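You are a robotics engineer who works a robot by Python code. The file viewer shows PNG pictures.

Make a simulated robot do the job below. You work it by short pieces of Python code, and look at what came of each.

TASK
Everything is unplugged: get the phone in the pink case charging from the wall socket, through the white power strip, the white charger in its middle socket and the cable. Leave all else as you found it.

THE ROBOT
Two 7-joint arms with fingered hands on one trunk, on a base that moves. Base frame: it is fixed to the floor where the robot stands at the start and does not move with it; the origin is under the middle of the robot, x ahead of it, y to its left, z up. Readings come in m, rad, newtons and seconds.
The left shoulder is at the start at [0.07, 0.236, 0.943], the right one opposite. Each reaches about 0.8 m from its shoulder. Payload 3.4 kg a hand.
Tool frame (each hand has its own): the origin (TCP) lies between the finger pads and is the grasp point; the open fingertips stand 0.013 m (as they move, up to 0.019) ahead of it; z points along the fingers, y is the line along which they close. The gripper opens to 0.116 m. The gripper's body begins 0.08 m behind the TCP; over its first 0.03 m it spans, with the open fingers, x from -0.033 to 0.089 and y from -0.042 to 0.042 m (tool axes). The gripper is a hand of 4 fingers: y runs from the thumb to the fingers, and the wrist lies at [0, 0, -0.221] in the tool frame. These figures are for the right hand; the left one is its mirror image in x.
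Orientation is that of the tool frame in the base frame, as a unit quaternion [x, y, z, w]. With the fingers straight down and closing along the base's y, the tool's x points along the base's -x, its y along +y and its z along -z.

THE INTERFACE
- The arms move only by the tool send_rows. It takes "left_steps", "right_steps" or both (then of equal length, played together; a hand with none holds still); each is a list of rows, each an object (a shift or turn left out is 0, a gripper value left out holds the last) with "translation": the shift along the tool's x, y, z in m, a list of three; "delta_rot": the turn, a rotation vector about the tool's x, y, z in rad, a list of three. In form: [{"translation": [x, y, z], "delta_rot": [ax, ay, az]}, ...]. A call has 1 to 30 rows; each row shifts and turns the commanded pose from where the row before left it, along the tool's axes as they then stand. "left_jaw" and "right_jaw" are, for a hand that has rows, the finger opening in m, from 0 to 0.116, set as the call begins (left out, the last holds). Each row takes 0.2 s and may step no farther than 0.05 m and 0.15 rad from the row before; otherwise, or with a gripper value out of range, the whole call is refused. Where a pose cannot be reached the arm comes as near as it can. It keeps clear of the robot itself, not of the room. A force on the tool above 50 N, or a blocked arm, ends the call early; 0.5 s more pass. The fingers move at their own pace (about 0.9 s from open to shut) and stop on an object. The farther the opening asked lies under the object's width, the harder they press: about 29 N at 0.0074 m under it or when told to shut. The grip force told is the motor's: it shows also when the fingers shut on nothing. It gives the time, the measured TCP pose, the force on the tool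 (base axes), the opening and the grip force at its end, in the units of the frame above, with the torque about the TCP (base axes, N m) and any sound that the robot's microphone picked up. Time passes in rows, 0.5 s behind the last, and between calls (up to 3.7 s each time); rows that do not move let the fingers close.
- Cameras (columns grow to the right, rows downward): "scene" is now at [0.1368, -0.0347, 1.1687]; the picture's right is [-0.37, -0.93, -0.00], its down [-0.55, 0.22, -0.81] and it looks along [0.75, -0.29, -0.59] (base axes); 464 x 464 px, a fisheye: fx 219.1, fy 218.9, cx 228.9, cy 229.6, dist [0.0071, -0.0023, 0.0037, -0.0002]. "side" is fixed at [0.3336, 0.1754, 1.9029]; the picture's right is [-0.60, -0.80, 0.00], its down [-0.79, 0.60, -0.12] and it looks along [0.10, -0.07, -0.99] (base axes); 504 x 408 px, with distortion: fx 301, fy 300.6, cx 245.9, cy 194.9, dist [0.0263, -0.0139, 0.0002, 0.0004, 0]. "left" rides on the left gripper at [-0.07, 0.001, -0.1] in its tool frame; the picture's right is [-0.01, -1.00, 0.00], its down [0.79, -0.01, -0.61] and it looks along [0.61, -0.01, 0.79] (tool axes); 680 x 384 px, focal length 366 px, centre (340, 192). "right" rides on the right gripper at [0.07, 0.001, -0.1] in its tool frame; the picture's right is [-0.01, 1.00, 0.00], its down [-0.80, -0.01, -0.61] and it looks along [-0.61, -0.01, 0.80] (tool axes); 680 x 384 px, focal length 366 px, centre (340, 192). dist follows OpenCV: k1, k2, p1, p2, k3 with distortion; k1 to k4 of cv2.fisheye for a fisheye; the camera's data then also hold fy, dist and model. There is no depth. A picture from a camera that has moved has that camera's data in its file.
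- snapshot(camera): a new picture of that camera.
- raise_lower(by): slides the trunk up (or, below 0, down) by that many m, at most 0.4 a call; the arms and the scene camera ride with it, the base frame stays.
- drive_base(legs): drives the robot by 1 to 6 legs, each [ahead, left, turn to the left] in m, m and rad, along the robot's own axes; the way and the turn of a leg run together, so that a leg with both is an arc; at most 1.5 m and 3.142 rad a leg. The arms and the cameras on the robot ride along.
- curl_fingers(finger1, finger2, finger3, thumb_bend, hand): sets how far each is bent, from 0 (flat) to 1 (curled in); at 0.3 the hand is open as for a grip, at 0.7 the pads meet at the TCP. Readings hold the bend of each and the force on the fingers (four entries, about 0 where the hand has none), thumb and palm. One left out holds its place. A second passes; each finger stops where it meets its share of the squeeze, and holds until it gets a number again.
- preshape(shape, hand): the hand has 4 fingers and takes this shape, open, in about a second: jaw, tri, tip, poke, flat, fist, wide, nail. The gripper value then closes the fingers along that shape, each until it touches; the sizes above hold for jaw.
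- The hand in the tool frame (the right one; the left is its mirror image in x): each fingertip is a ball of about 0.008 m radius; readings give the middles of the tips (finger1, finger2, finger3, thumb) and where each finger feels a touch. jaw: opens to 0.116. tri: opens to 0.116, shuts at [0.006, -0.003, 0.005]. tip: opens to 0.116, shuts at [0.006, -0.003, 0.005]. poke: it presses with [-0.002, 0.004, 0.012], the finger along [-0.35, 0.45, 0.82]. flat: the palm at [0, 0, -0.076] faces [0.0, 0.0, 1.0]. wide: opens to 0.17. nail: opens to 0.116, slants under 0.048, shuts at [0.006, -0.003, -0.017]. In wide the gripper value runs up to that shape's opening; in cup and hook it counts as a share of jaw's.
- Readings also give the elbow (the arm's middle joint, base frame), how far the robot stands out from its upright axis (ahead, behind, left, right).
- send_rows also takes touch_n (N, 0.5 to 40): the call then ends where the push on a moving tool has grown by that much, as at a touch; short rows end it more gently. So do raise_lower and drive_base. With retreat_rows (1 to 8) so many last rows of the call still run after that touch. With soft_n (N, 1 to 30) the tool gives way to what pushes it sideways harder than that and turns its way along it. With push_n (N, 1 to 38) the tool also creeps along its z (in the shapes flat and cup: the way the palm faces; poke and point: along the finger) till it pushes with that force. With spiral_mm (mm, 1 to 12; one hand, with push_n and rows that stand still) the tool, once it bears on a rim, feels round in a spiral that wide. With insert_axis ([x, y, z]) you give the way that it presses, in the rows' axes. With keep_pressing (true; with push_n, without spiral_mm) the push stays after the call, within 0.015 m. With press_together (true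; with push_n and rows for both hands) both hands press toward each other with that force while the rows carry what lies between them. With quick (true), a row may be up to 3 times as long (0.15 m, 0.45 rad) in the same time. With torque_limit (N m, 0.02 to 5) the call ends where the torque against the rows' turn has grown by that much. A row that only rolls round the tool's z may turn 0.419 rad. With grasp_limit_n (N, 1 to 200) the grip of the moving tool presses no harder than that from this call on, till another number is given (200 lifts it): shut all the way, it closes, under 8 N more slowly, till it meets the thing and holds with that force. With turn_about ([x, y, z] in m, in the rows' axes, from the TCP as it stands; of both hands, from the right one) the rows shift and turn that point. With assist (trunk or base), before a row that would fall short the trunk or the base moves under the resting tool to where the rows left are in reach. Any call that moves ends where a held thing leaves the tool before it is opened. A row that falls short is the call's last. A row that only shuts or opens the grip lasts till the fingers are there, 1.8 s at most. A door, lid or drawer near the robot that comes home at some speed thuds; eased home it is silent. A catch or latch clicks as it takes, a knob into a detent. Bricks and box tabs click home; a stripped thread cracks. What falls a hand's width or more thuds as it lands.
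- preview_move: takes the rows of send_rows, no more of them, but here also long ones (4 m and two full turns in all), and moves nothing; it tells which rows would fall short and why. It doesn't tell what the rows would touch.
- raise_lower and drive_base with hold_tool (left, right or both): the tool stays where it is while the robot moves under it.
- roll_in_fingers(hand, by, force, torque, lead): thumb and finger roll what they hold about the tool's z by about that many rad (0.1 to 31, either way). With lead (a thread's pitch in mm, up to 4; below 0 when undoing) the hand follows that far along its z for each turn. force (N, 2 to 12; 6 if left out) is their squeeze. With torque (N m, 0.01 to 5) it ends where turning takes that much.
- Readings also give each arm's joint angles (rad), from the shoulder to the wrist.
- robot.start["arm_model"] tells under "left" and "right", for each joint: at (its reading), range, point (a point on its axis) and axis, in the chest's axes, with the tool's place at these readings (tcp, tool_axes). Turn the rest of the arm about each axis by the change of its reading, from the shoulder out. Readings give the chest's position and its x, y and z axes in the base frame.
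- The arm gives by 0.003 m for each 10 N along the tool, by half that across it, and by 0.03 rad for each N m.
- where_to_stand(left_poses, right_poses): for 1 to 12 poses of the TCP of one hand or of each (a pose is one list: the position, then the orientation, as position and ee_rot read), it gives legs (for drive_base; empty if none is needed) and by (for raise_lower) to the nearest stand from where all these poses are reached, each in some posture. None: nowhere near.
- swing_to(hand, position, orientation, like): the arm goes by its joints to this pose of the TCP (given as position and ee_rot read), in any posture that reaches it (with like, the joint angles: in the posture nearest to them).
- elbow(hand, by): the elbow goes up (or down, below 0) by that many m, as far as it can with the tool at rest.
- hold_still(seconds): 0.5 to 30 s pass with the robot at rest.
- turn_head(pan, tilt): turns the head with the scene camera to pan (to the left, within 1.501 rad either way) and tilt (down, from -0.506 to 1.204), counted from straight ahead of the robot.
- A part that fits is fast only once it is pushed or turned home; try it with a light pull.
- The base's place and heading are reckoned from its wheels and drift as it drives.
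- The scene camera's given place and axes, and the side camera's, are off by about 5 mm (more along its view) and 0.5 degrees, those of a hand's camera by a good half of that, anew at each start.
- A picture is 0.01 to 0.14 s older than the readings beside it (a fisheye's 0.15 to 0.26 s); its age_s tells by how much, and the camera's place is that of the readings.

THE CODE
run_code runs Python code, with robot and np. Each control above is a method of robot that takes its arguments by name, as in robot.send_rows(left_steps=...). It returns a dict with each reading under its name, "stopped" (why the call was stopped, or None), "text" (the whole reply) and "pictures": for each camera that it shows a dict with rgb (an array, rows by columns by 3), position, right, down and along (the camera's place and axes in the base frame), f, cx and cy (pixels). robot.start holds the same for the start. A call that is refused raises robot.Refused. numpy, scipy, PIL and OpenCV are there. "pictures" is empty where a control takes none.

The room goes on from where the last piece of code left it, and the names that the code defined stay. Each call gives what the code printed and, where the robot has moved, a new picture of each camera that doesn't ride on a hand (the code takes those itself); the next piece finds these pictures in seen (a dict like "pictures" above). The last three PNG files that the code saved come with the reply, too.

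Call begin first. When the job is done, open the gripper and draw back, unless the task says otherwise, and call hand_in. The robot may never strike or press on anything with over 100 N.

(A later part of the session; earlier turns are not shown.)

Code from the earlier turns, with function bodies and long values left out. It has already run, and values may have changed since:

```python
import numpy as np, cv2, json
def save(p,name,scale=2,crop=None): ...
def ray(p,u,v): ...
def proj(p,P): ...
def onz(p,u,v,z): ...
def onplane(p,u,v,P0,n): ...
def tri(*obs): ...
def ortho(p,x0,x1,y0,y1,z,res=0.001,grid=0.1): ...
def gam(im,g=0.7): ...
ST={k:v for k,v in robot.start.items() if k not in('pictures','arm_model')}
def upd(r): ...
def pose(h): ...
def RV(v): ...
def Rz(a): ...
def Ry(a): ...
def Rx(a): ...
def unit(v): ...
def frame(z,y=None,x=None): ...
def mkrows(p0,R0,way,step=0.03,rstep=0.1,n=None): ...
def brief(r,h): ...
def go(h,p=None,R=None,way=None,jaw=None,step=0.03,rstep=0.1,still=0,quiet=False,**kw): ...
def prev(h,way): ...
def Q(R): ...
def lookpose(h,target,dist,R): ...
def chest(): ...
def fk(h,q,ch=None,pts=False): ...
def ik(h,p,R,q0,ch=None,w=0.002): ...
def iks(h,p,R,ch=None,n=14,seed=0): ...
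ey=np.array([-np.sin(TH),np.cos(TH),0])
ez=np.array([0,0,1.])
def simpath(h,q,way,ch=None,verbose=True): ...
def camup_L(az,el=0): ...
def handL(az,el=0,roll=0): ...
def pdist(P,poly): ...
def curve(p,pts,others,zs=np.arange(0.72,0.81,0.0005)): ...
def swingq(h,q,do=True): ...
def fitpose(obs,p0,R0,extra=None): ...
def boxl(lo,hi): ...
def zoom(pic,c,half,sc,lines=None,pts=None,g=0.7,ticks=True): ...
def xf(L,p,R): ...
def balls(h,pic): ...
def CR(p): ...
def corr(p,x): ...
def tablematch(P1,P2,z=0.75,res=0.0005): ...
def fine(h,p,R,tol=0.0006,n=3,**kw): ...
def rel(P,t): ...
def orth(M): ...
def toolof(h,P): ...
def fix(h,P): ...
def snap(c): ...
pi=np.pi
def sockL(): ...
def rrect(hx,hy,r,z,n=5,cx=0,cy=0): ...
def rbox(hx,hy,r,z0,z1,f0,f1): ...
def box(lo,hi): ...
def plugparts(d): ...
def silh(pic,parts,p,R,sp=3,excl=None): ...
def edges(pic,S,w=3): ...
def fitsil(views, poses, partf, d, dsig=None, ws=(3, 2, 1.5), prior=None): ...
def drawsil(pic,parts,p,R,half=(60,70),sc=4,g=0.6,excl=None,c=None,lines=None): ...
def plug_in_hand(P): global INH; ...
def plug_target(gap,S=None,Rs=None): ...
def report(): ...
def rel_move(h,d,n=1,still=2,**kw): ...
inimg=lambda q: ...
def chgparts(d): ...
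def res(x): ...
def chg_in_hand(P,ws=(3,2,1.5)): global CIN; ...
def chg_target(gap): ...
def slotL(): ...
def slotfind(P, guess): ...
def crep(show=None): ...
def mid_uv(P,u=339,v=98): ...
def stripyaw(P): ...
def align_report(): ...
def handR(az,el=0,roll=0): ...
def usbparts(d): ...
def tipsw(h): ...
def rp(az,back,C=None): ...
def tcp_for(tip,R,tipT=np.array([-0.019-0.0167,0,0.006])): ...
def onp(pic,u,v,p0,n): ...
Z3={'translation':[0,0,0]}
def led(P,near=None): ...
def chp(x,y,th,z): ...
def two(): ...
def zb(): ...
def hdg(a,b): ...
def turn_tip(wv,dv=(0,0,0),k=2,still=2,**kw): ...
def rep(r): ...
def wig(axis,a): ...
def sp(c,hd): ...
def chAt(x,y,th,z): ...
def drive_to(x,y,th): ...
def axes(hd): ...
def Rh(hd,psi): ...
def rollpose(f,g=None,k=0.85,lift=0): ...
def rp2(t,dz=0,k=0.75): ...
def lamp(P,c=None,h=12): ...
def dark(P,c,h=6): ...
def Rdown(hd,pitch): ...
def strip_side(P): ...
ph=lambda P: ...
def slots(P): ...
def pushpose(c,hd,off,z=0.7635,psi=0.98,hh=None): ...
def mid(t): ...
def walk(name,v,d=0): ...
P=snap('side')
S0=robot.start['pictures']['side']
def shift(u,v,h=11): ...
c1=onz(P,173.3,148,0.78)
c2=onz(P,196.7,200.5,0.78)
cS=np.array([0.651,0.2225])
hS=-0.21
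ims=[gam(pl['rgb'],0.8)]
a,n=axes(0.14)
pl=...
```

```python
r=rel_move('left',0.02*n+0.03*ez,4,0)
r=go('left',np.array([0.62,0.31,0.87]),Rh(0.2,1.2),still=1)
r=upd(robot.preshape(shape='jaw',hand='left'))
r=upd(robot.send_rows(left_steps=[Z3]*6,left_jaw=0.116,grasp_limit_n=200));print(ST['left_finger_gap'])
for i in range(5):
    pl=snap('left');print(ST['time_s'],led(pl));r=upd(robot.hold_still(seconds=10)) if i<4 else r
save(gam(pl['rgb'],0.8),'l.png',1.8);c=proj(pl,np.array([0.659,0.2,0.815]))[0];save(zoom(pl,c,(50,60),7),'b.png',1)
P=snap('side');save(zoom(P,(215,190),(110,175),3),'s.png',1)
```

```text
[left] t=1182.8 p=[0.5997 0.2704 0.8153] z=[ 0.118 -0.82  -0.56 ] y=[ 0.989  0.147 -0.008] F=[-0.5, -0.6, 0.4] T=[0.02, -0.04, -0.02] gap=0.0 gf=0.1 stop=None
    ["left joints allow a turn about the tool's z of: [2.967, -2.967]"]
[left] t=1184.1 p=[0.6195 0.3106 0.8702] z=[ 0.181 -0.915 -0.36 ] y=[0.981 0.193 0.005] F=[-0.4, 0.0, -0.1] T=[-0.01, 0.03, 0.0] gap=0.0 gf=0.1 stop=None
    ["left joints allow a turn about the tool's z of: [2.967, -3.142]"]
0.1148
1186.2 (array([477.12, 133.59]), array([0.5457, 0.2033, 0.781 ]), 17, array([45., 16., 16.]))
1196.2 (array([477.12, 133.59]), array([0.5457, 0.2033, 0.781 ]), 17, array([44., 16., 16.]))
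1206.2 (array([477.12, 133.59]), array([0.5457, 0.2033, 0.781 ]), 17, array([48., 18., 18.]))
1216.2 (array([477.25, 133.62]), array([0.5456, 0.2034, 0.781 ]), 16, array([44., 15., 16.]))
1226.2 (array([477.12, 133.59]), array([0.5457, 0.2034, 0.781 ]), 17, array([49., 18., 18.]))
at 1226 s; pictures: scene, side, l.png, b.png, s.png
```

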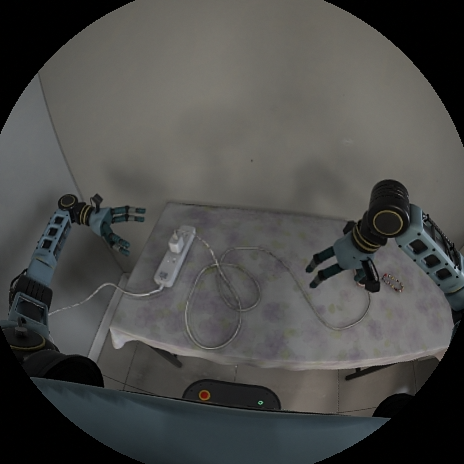

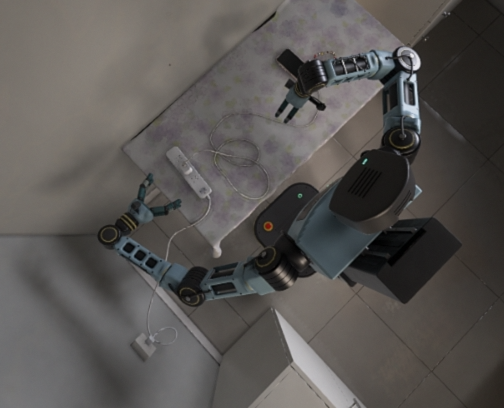

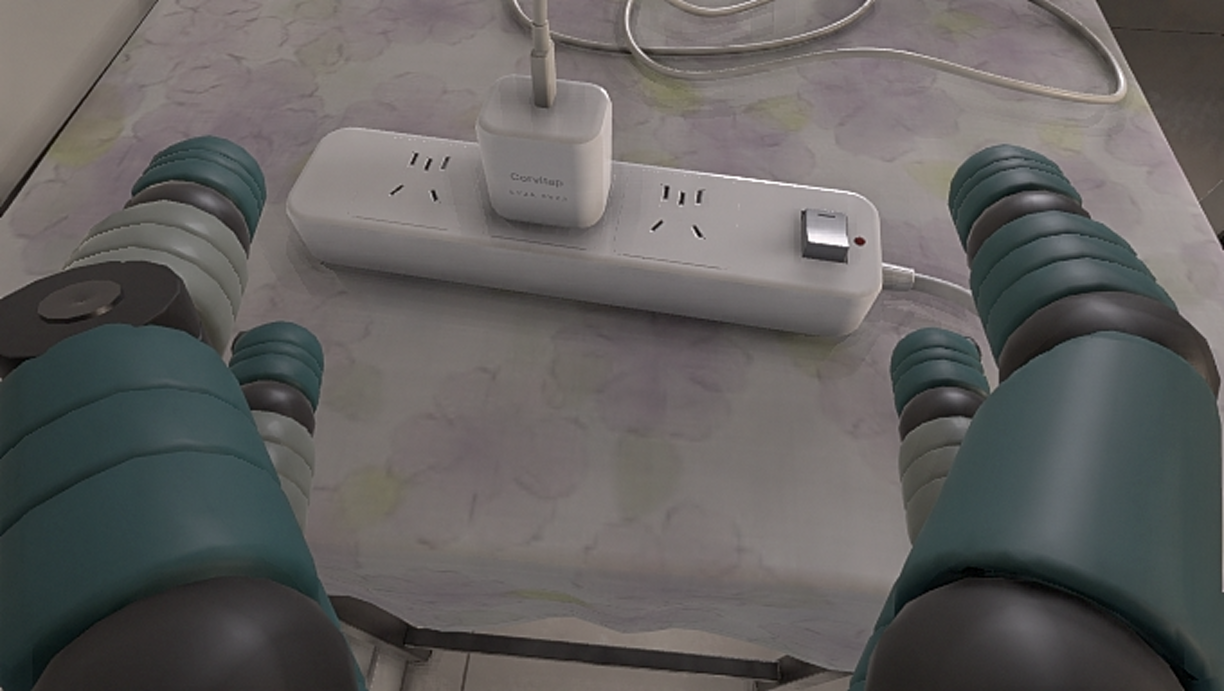

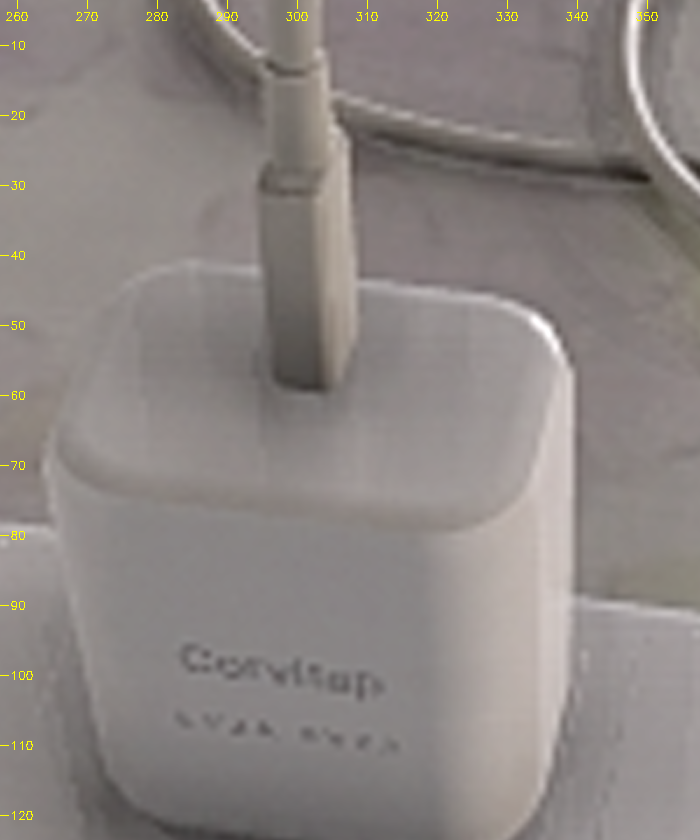

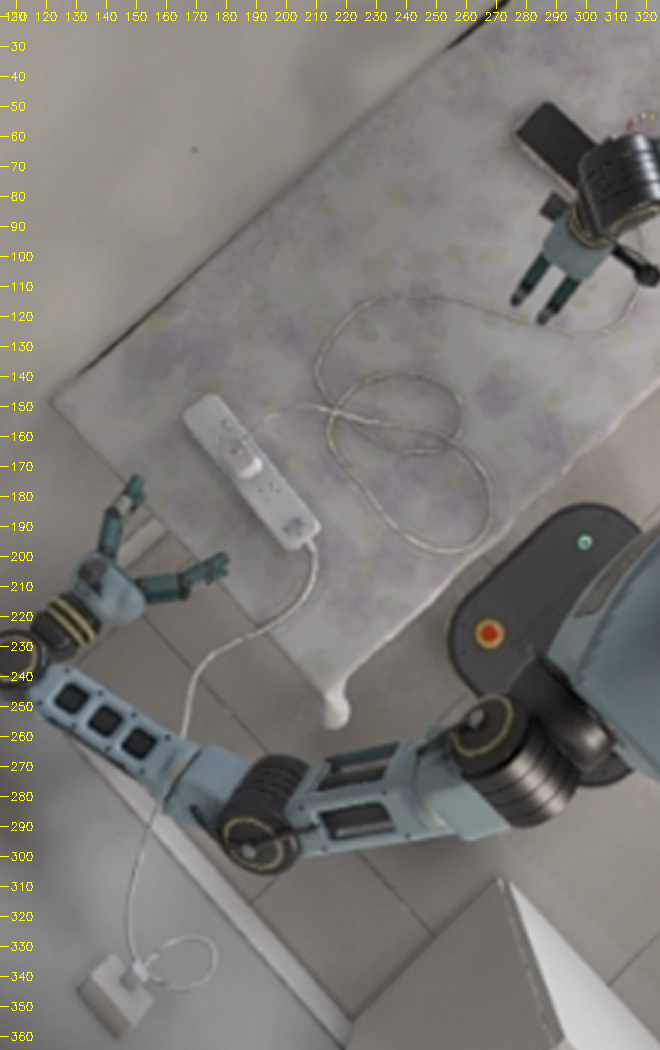

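```python
tgt=np.array([0.659,0.199,0.823])
def campose(zc,hd,roll,dist):
    R=Rh(hd,pi/2)@Rz(roll);al=R@np.array([0.61,-0.01,0.79]);cam=tgt-dist*al;cam[2]=zc;return cam-R@np.array([-0.07,0.001,-0.1]),R
for hd,roll in [(0.65,pi/2),(0.65,-pi/2),(0.0,pi/2),(0.0,-pi/2)]:
    p,R=campose(0.828,hd,roll,0.2);print(hd,roll,p,R@np.array([0.61,-0.01,0.79]),p+R@np.array([-0.07,0,-0.1]))
    simpath('left',ST['left_joint angles'],[(p+0.06*ez+0.03*ey,R),(p,R)])
```

```text
0.65 1.5707963267948966 [0.5825 0.2137 0.827 ] [ 0.9637 -0.2597 -0.01  ] [0.4663 0.2509 0.827 ]
[-0.19  0.42  0.48  1.85  1.98 -1.35 -1.3 ] margin 0.38 err 0.0001 elbow [0.18 0.28 0.83]
[-0.21  0.32  0.4   1.76  1.92 -1.34 -1.46] margin 0.38 err 0.0001 elbow [0.17 0.26 0.82]
0.65 -1.5707963267948966 [0.6653 0.2766 0.829 ] [-0.0075 -0.9981  0.01  ] [0.6605 0.3986 0.829 ]
[ 0.14  0.89 -0.02  1.35  2.46 -1.19  1.56] margin 0.28 err 0.0 elbow [0.24 0.38 0.91]
[ 0.14  0.77 -0.07  1.28  2.4  -1.18  1.44] margin 0.28 err 0.0 elbow [0.25 0.36 0.89]
0.0 1.5707963267948966 [0.607 0.257 0.827] [ 0.61 -0.79 -0.01] [0.537 0.357 0.827]
[ 0.69  0.79 -0.39  0.8   2.37 -1.99 -1.69] margin 0.02 err 0.0003 elbow [0.34 0.37 0.94]
[ 0.67  0.68 -0.41  0.68  2.27 -1.97 -1.84] margin 0.02 err 0.0003 elbow [0.35 0.34 0.92]
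0.0 -1.5707963267948966 [0.711 0.257 0.829] [-0.61 -0.79  0.01] [0.781 0.357 0.829]
[ 1.17  0.59 -1.03  0.2   2.61 -1.96  1.26] margin 0.02 err 0.0373 elbow [0.42 0.32 1.  ]
[ 1.07  0.53 -0.98  0.2   2.54 -1.88  1.16] margin 0.02 err 0.0424 elbow [0.42 0.31 0.97]
at 1226 s; pictures: none, as the robot has not moved
```

```python
p,R=campose(0.833,0.65,-pi/2,0.2)
r=upd(robot.send_rows(left_steps=[Z3]*5,left_jaw=0.05))
r=go('left',way=[(p+0.08*ez+0.03*ey,R)],still=1)
r=go('left',way=[(p,R)],step=0.008,touch_n=3)
r=upd(robot.hold_still(seconds=0.6));print(tipsw('left'))
pl=snap('left');c=proj(pl,np.array([0.659,0.199,0.812]))[0];print(c)
save(np.rot90(gam(pl['rgb'],0.7),1),'l.png',1.3)
im=zoom(pl,c,(75,60),7,g=0.7,ticks=False);save(np.rot90(im,1),'b.png',1)
```

```text
[left] t=1232.7 p=[0.6617 0.306  0.9122] z=[ 0.602 -0.798  0.005] y=[-0.002 -0.008 -1.   ] F=[-0.1, -0.5, -0.2] T=[-0.03, 0.01, -0.02] gap=0.0499 gf=0.1 stop=None
    ["left joints allow a turn about the tool's z of: [4.887, -1.571]"]
[left] t=1236.5 p=[0.666  0.2776 0.8355] z=[ 0.602 -0.798 -0.002] y=[-0.002  0.001 -1.   ] F=[0.6, -0.1, 0.4] T=[-0.02, 0.0, 0.01] gap=0.0499 gf=0.0 stop=None
    ["left joints allow a turn about the tool's z of: [4.538, -1.745]"]
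[[0.6832 0.2859 0.8028]
 [0.6533 0.2628 0.8029]
 [0.6534 0.263  0.8681]
 [0.6837 0.2847 0.8682]]
[291.4675 183.7268]
at 1237 s; pictures: scene, side, l.png, b.png
```

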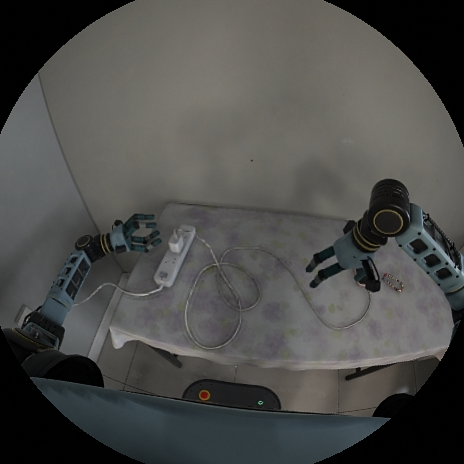

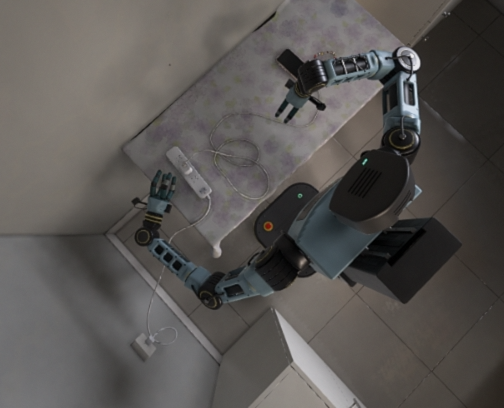

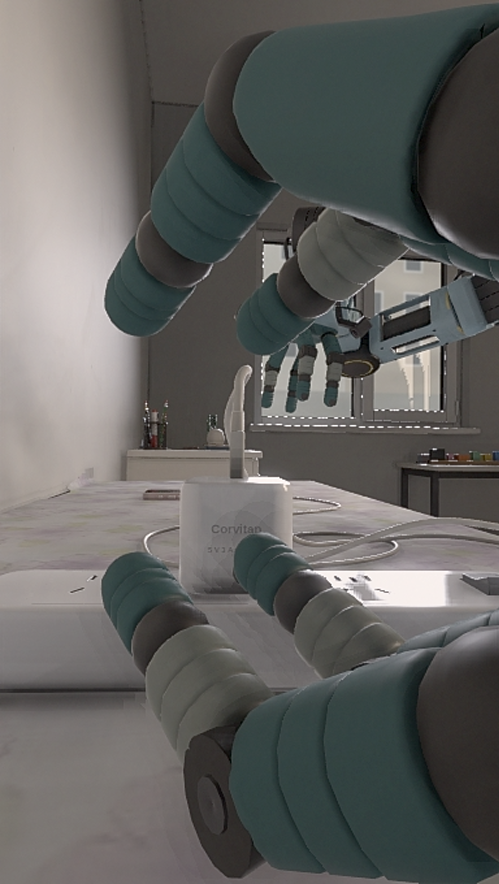

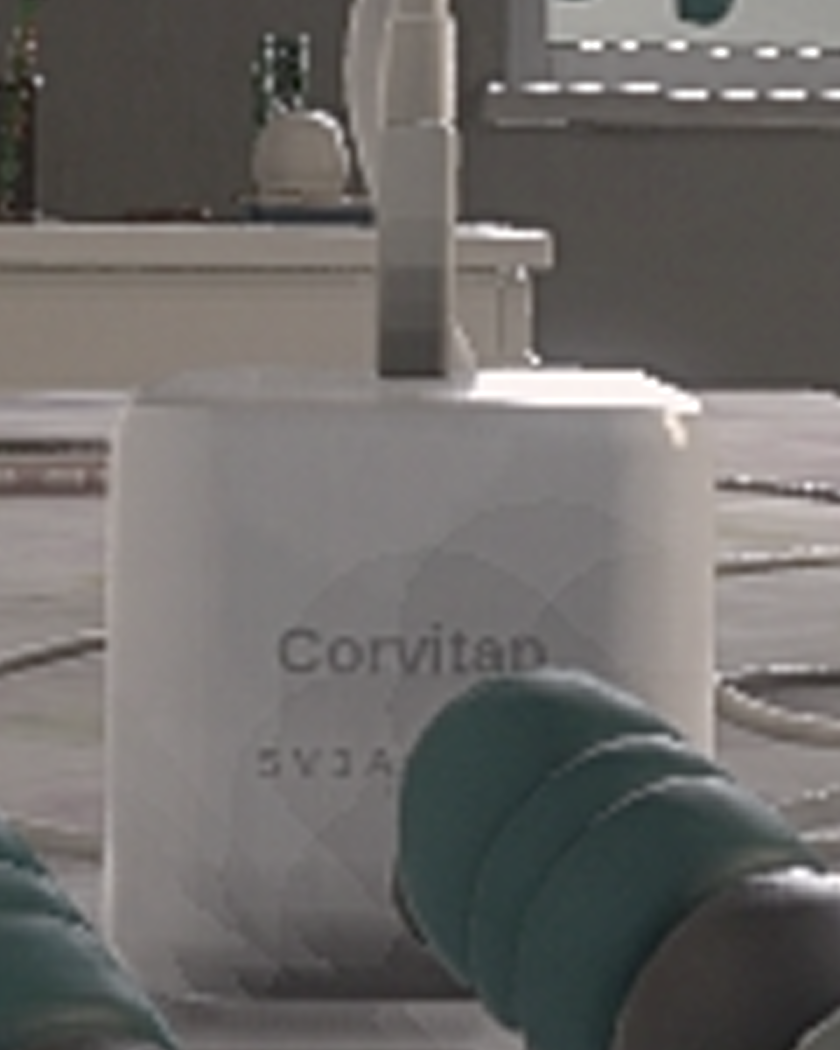

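```python
p,R=pose('left')
r=go('left',way=[(p+np.array([0,-0.011,-0.0105]),R)],step=0.003,touch_n=2.5)
r=upd(robot.hold_still(seconds=0.6));print(tipsw('left'))
acc=[snap('left') for i in range(6)];pl=dict(acc[0]);pl['rgb']=np.mean([x['rgb'].astype(float) for x in acc],0).astype(np.uint8)
c=proj(pl,np.array([0.659,0.199,0.828]))[0];print(c,pl['position'])
im=zoom(pl,c,(32,40),14,g=0.7,ticks=False);save(np.rot90(im,1),'b.png',1)
```

```text
[left] t=1238.8 p=[0.6665 0.2658 0.825 ] z=[ 0.602 -0.798 -0.002] y=[-0.002  0.001 -1.   ] F=[-0.2, 0.7, 0.0] T=[-0.01, 0.0, -0.01] gap=0.0499 gf=0.1 stop=None
    ["left joints allow a turn about the tool's z of: [4.538, -1.745]"]
[[0.6832 0.2746 0.7923]
 [0.6533 0.2515 0.7924]
 [0.6534 0.2517 0.8576]
 [0.6837 0.2734 0.8577]]
[344.2129 186.6439] [0.6586 0.3837 0.825 ]
at 1239 s; pictures: scene, side, b.png
```

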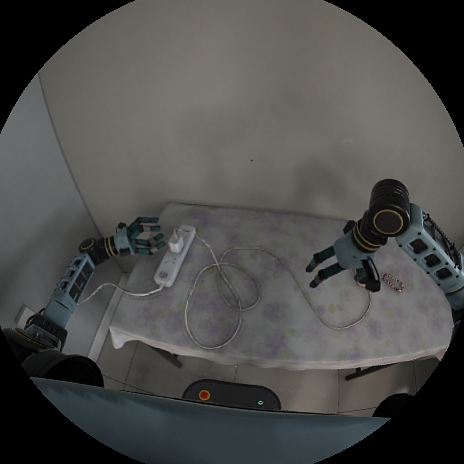

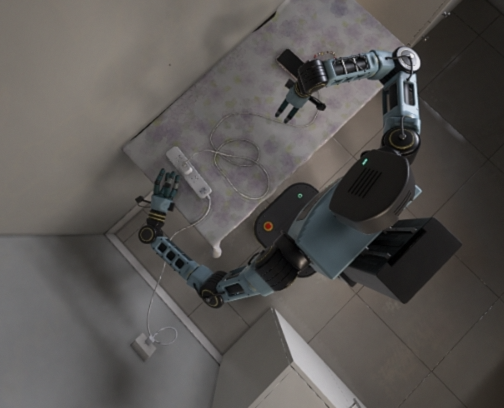

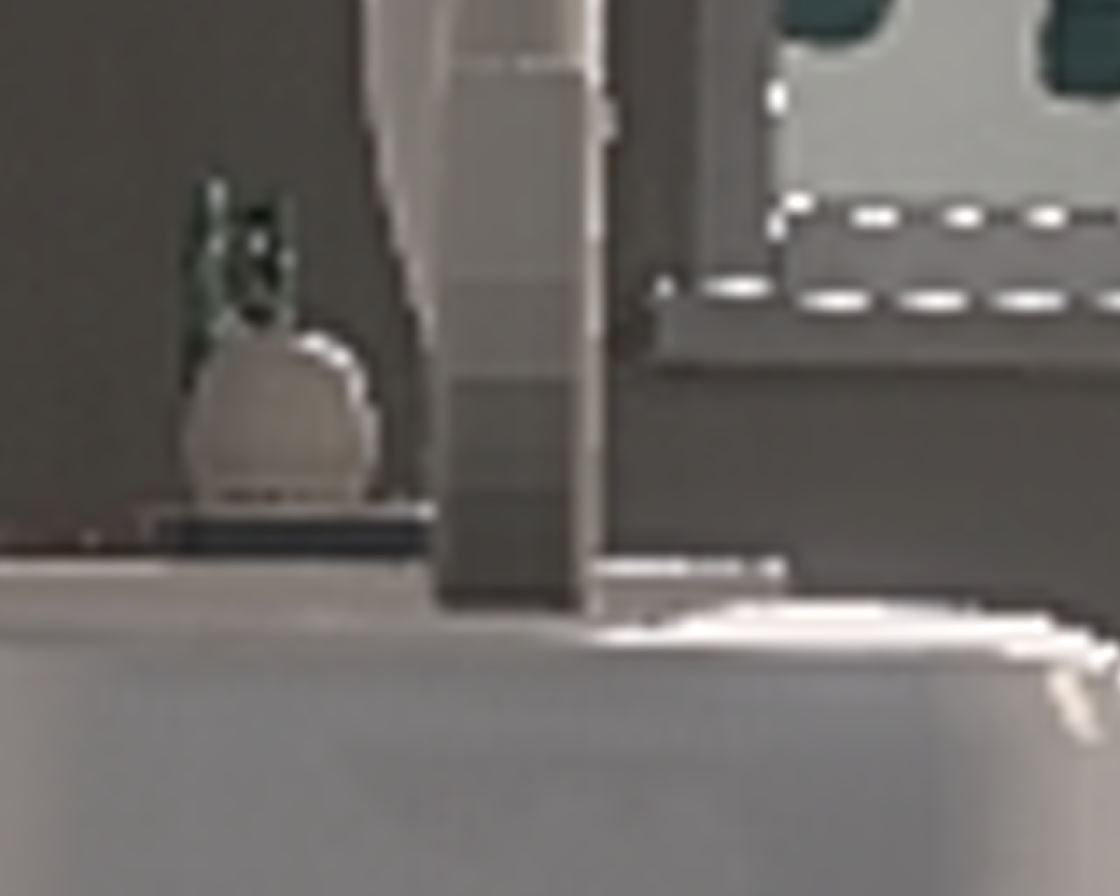

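```python
p,R=pose('left')
way=[(p+np.array([0,0.04,0.03]),R),(p+np.array([-0.03,0.07,0.14]),R),(np.array([0.56,0.36,1.0]),handL(-0.7,-0.5))]
simpath('left',ST['left_joint angles'],way)
r=go('left',way=way[:2],step=0.02)
r=go('left',way=way[2:],jaw=0.116,still=3)
pr=snap('right');save(gam(pr['rgb'][::-1,::-1],0.8),'r0.png',1.3)
r=go('right',np.array([0.56,-0.25,0.98]),Rdown(0.3,0.3),jaw=0.116,still=3,grasp_limit_n=200)
r=upd(robot.turn_head(pan=0.35,tilt=0.8));r=upd(robot.hold_still(seconds=3))
print(ST['left_finger_gap'],ST['right_finger_gap'],ST['left_mean force'],ST['right_mean force'],ST['left_elbow'])
sc=snap('scene');save(gam(sc['rgb'],0.75),'sc.png',2.5)
P2=snap('side');save(gam(P2['rgb'],0.75),'s.png',2.2)
```

```text
[ 0.18  0.83 -0.05  1.25  2.42 -1.23  1.5 ] margin 0.45 err 0.0 elbow [0.25 0.37 0.9 ]
[ 0.04  1.01  0.2   1.48  2.49 -1.23  1.74] margin 0.38 err 0.0001 elbow [0.22 0.4  0.94]
[-0.14  0.91  0.79  1.92  1.83 -1.51  0.87] margin 0.38 err 0.0001 elbow [0.19 0.39 0.92]
[left] t=1241.6 p=[0.6346 0.3375 0.9649] z=[ 0.603 -0.798 -0.005] y=[-0.004  0.003 -1.   ] F=[0.7, -0.1, -0.4] T=[-0.02, -0.01, -0.01] gap=0.0499 gf=0.0 stop=None
    ["left joints allow a turn about the tool's z of: [4.887, -1.396]"]
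[left] t=1245.5 p=[0.5595 0.3598 0.9993] z=[ 0.676 -0.56  -0.478] y=[ 0.637  0.771 -0.003] F=[0.2, 0.9, 0.2] T=[0.03, -0.01, 0.0] gap=0.1151 gf=0.0 stop=None
    ["left joints allow a turn about the tool's z of: [3.84, -2.269]"]
[right] t=1247.0 p=[ 0.5591 -0.248   0.9806] z=[ 0.285  0.087 -0.955] y=[-0.294  0.956 -0.001] F=[0.3, 0.4, -0.1] T=[-0.02, 0.01, 0.0] gap=0.1149 gf=0.1 stop=None
    ["right joints allow a turn about the tool's z of: [3.491, -2.269]"]
0.1151 0.1149 [0.03, 0.0, -0.03] [0.04, -0.14, -0.09] [0.1684, 0.3938, 0.9361]
at 1251 s; pictures: scene, side, r0.png, sc.png, s.png
```

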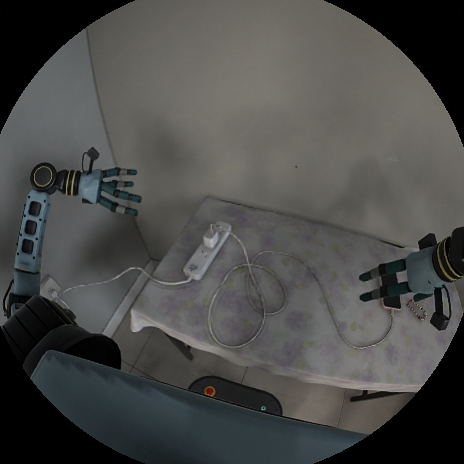

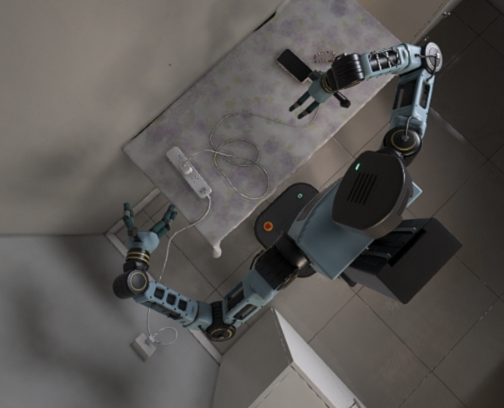

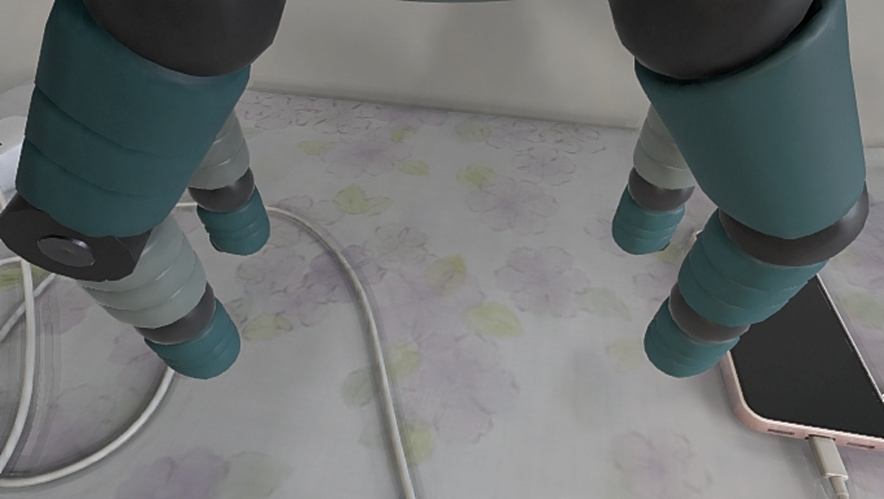

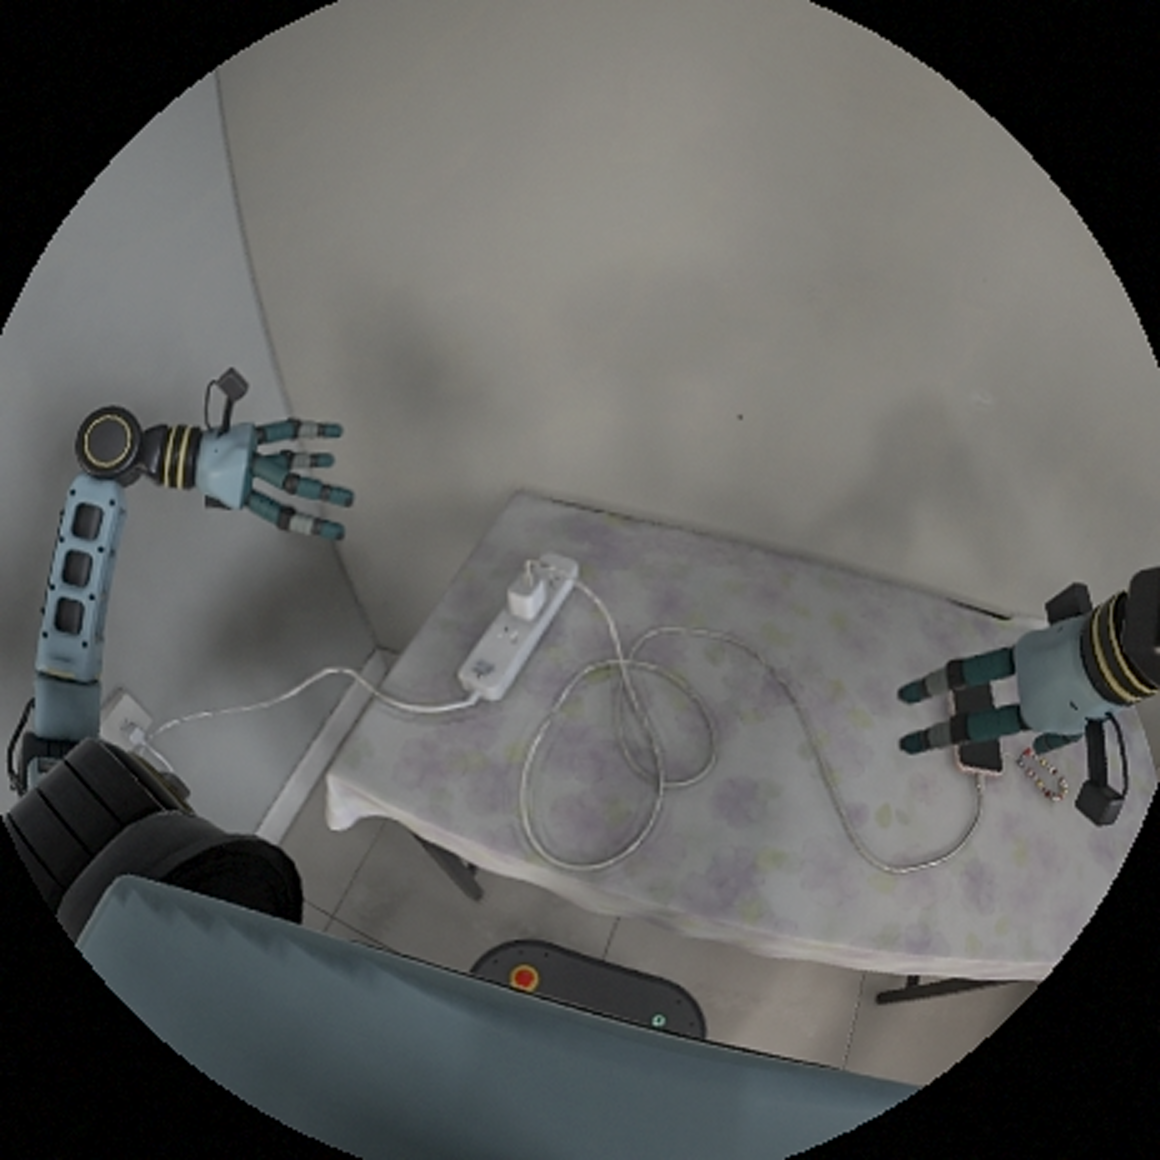

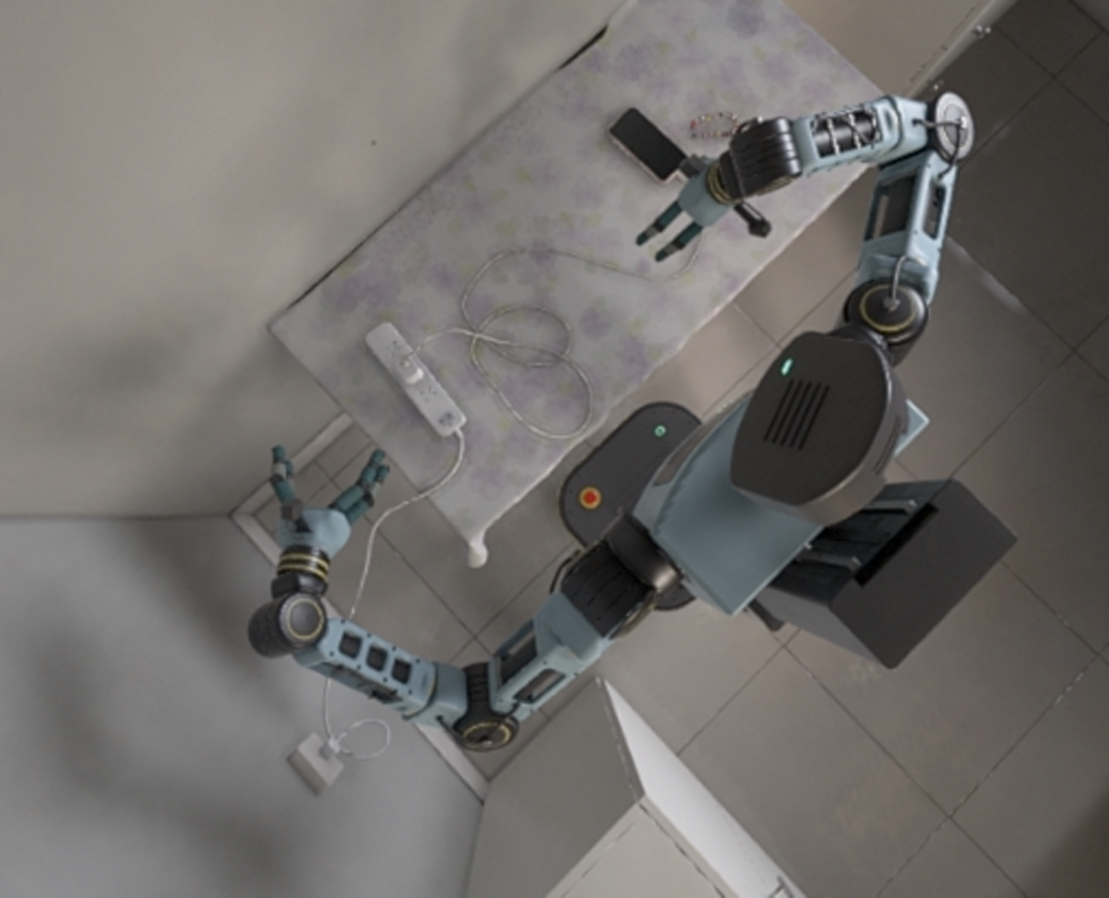

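Request:
hand_in()

```text
Handed in.
```

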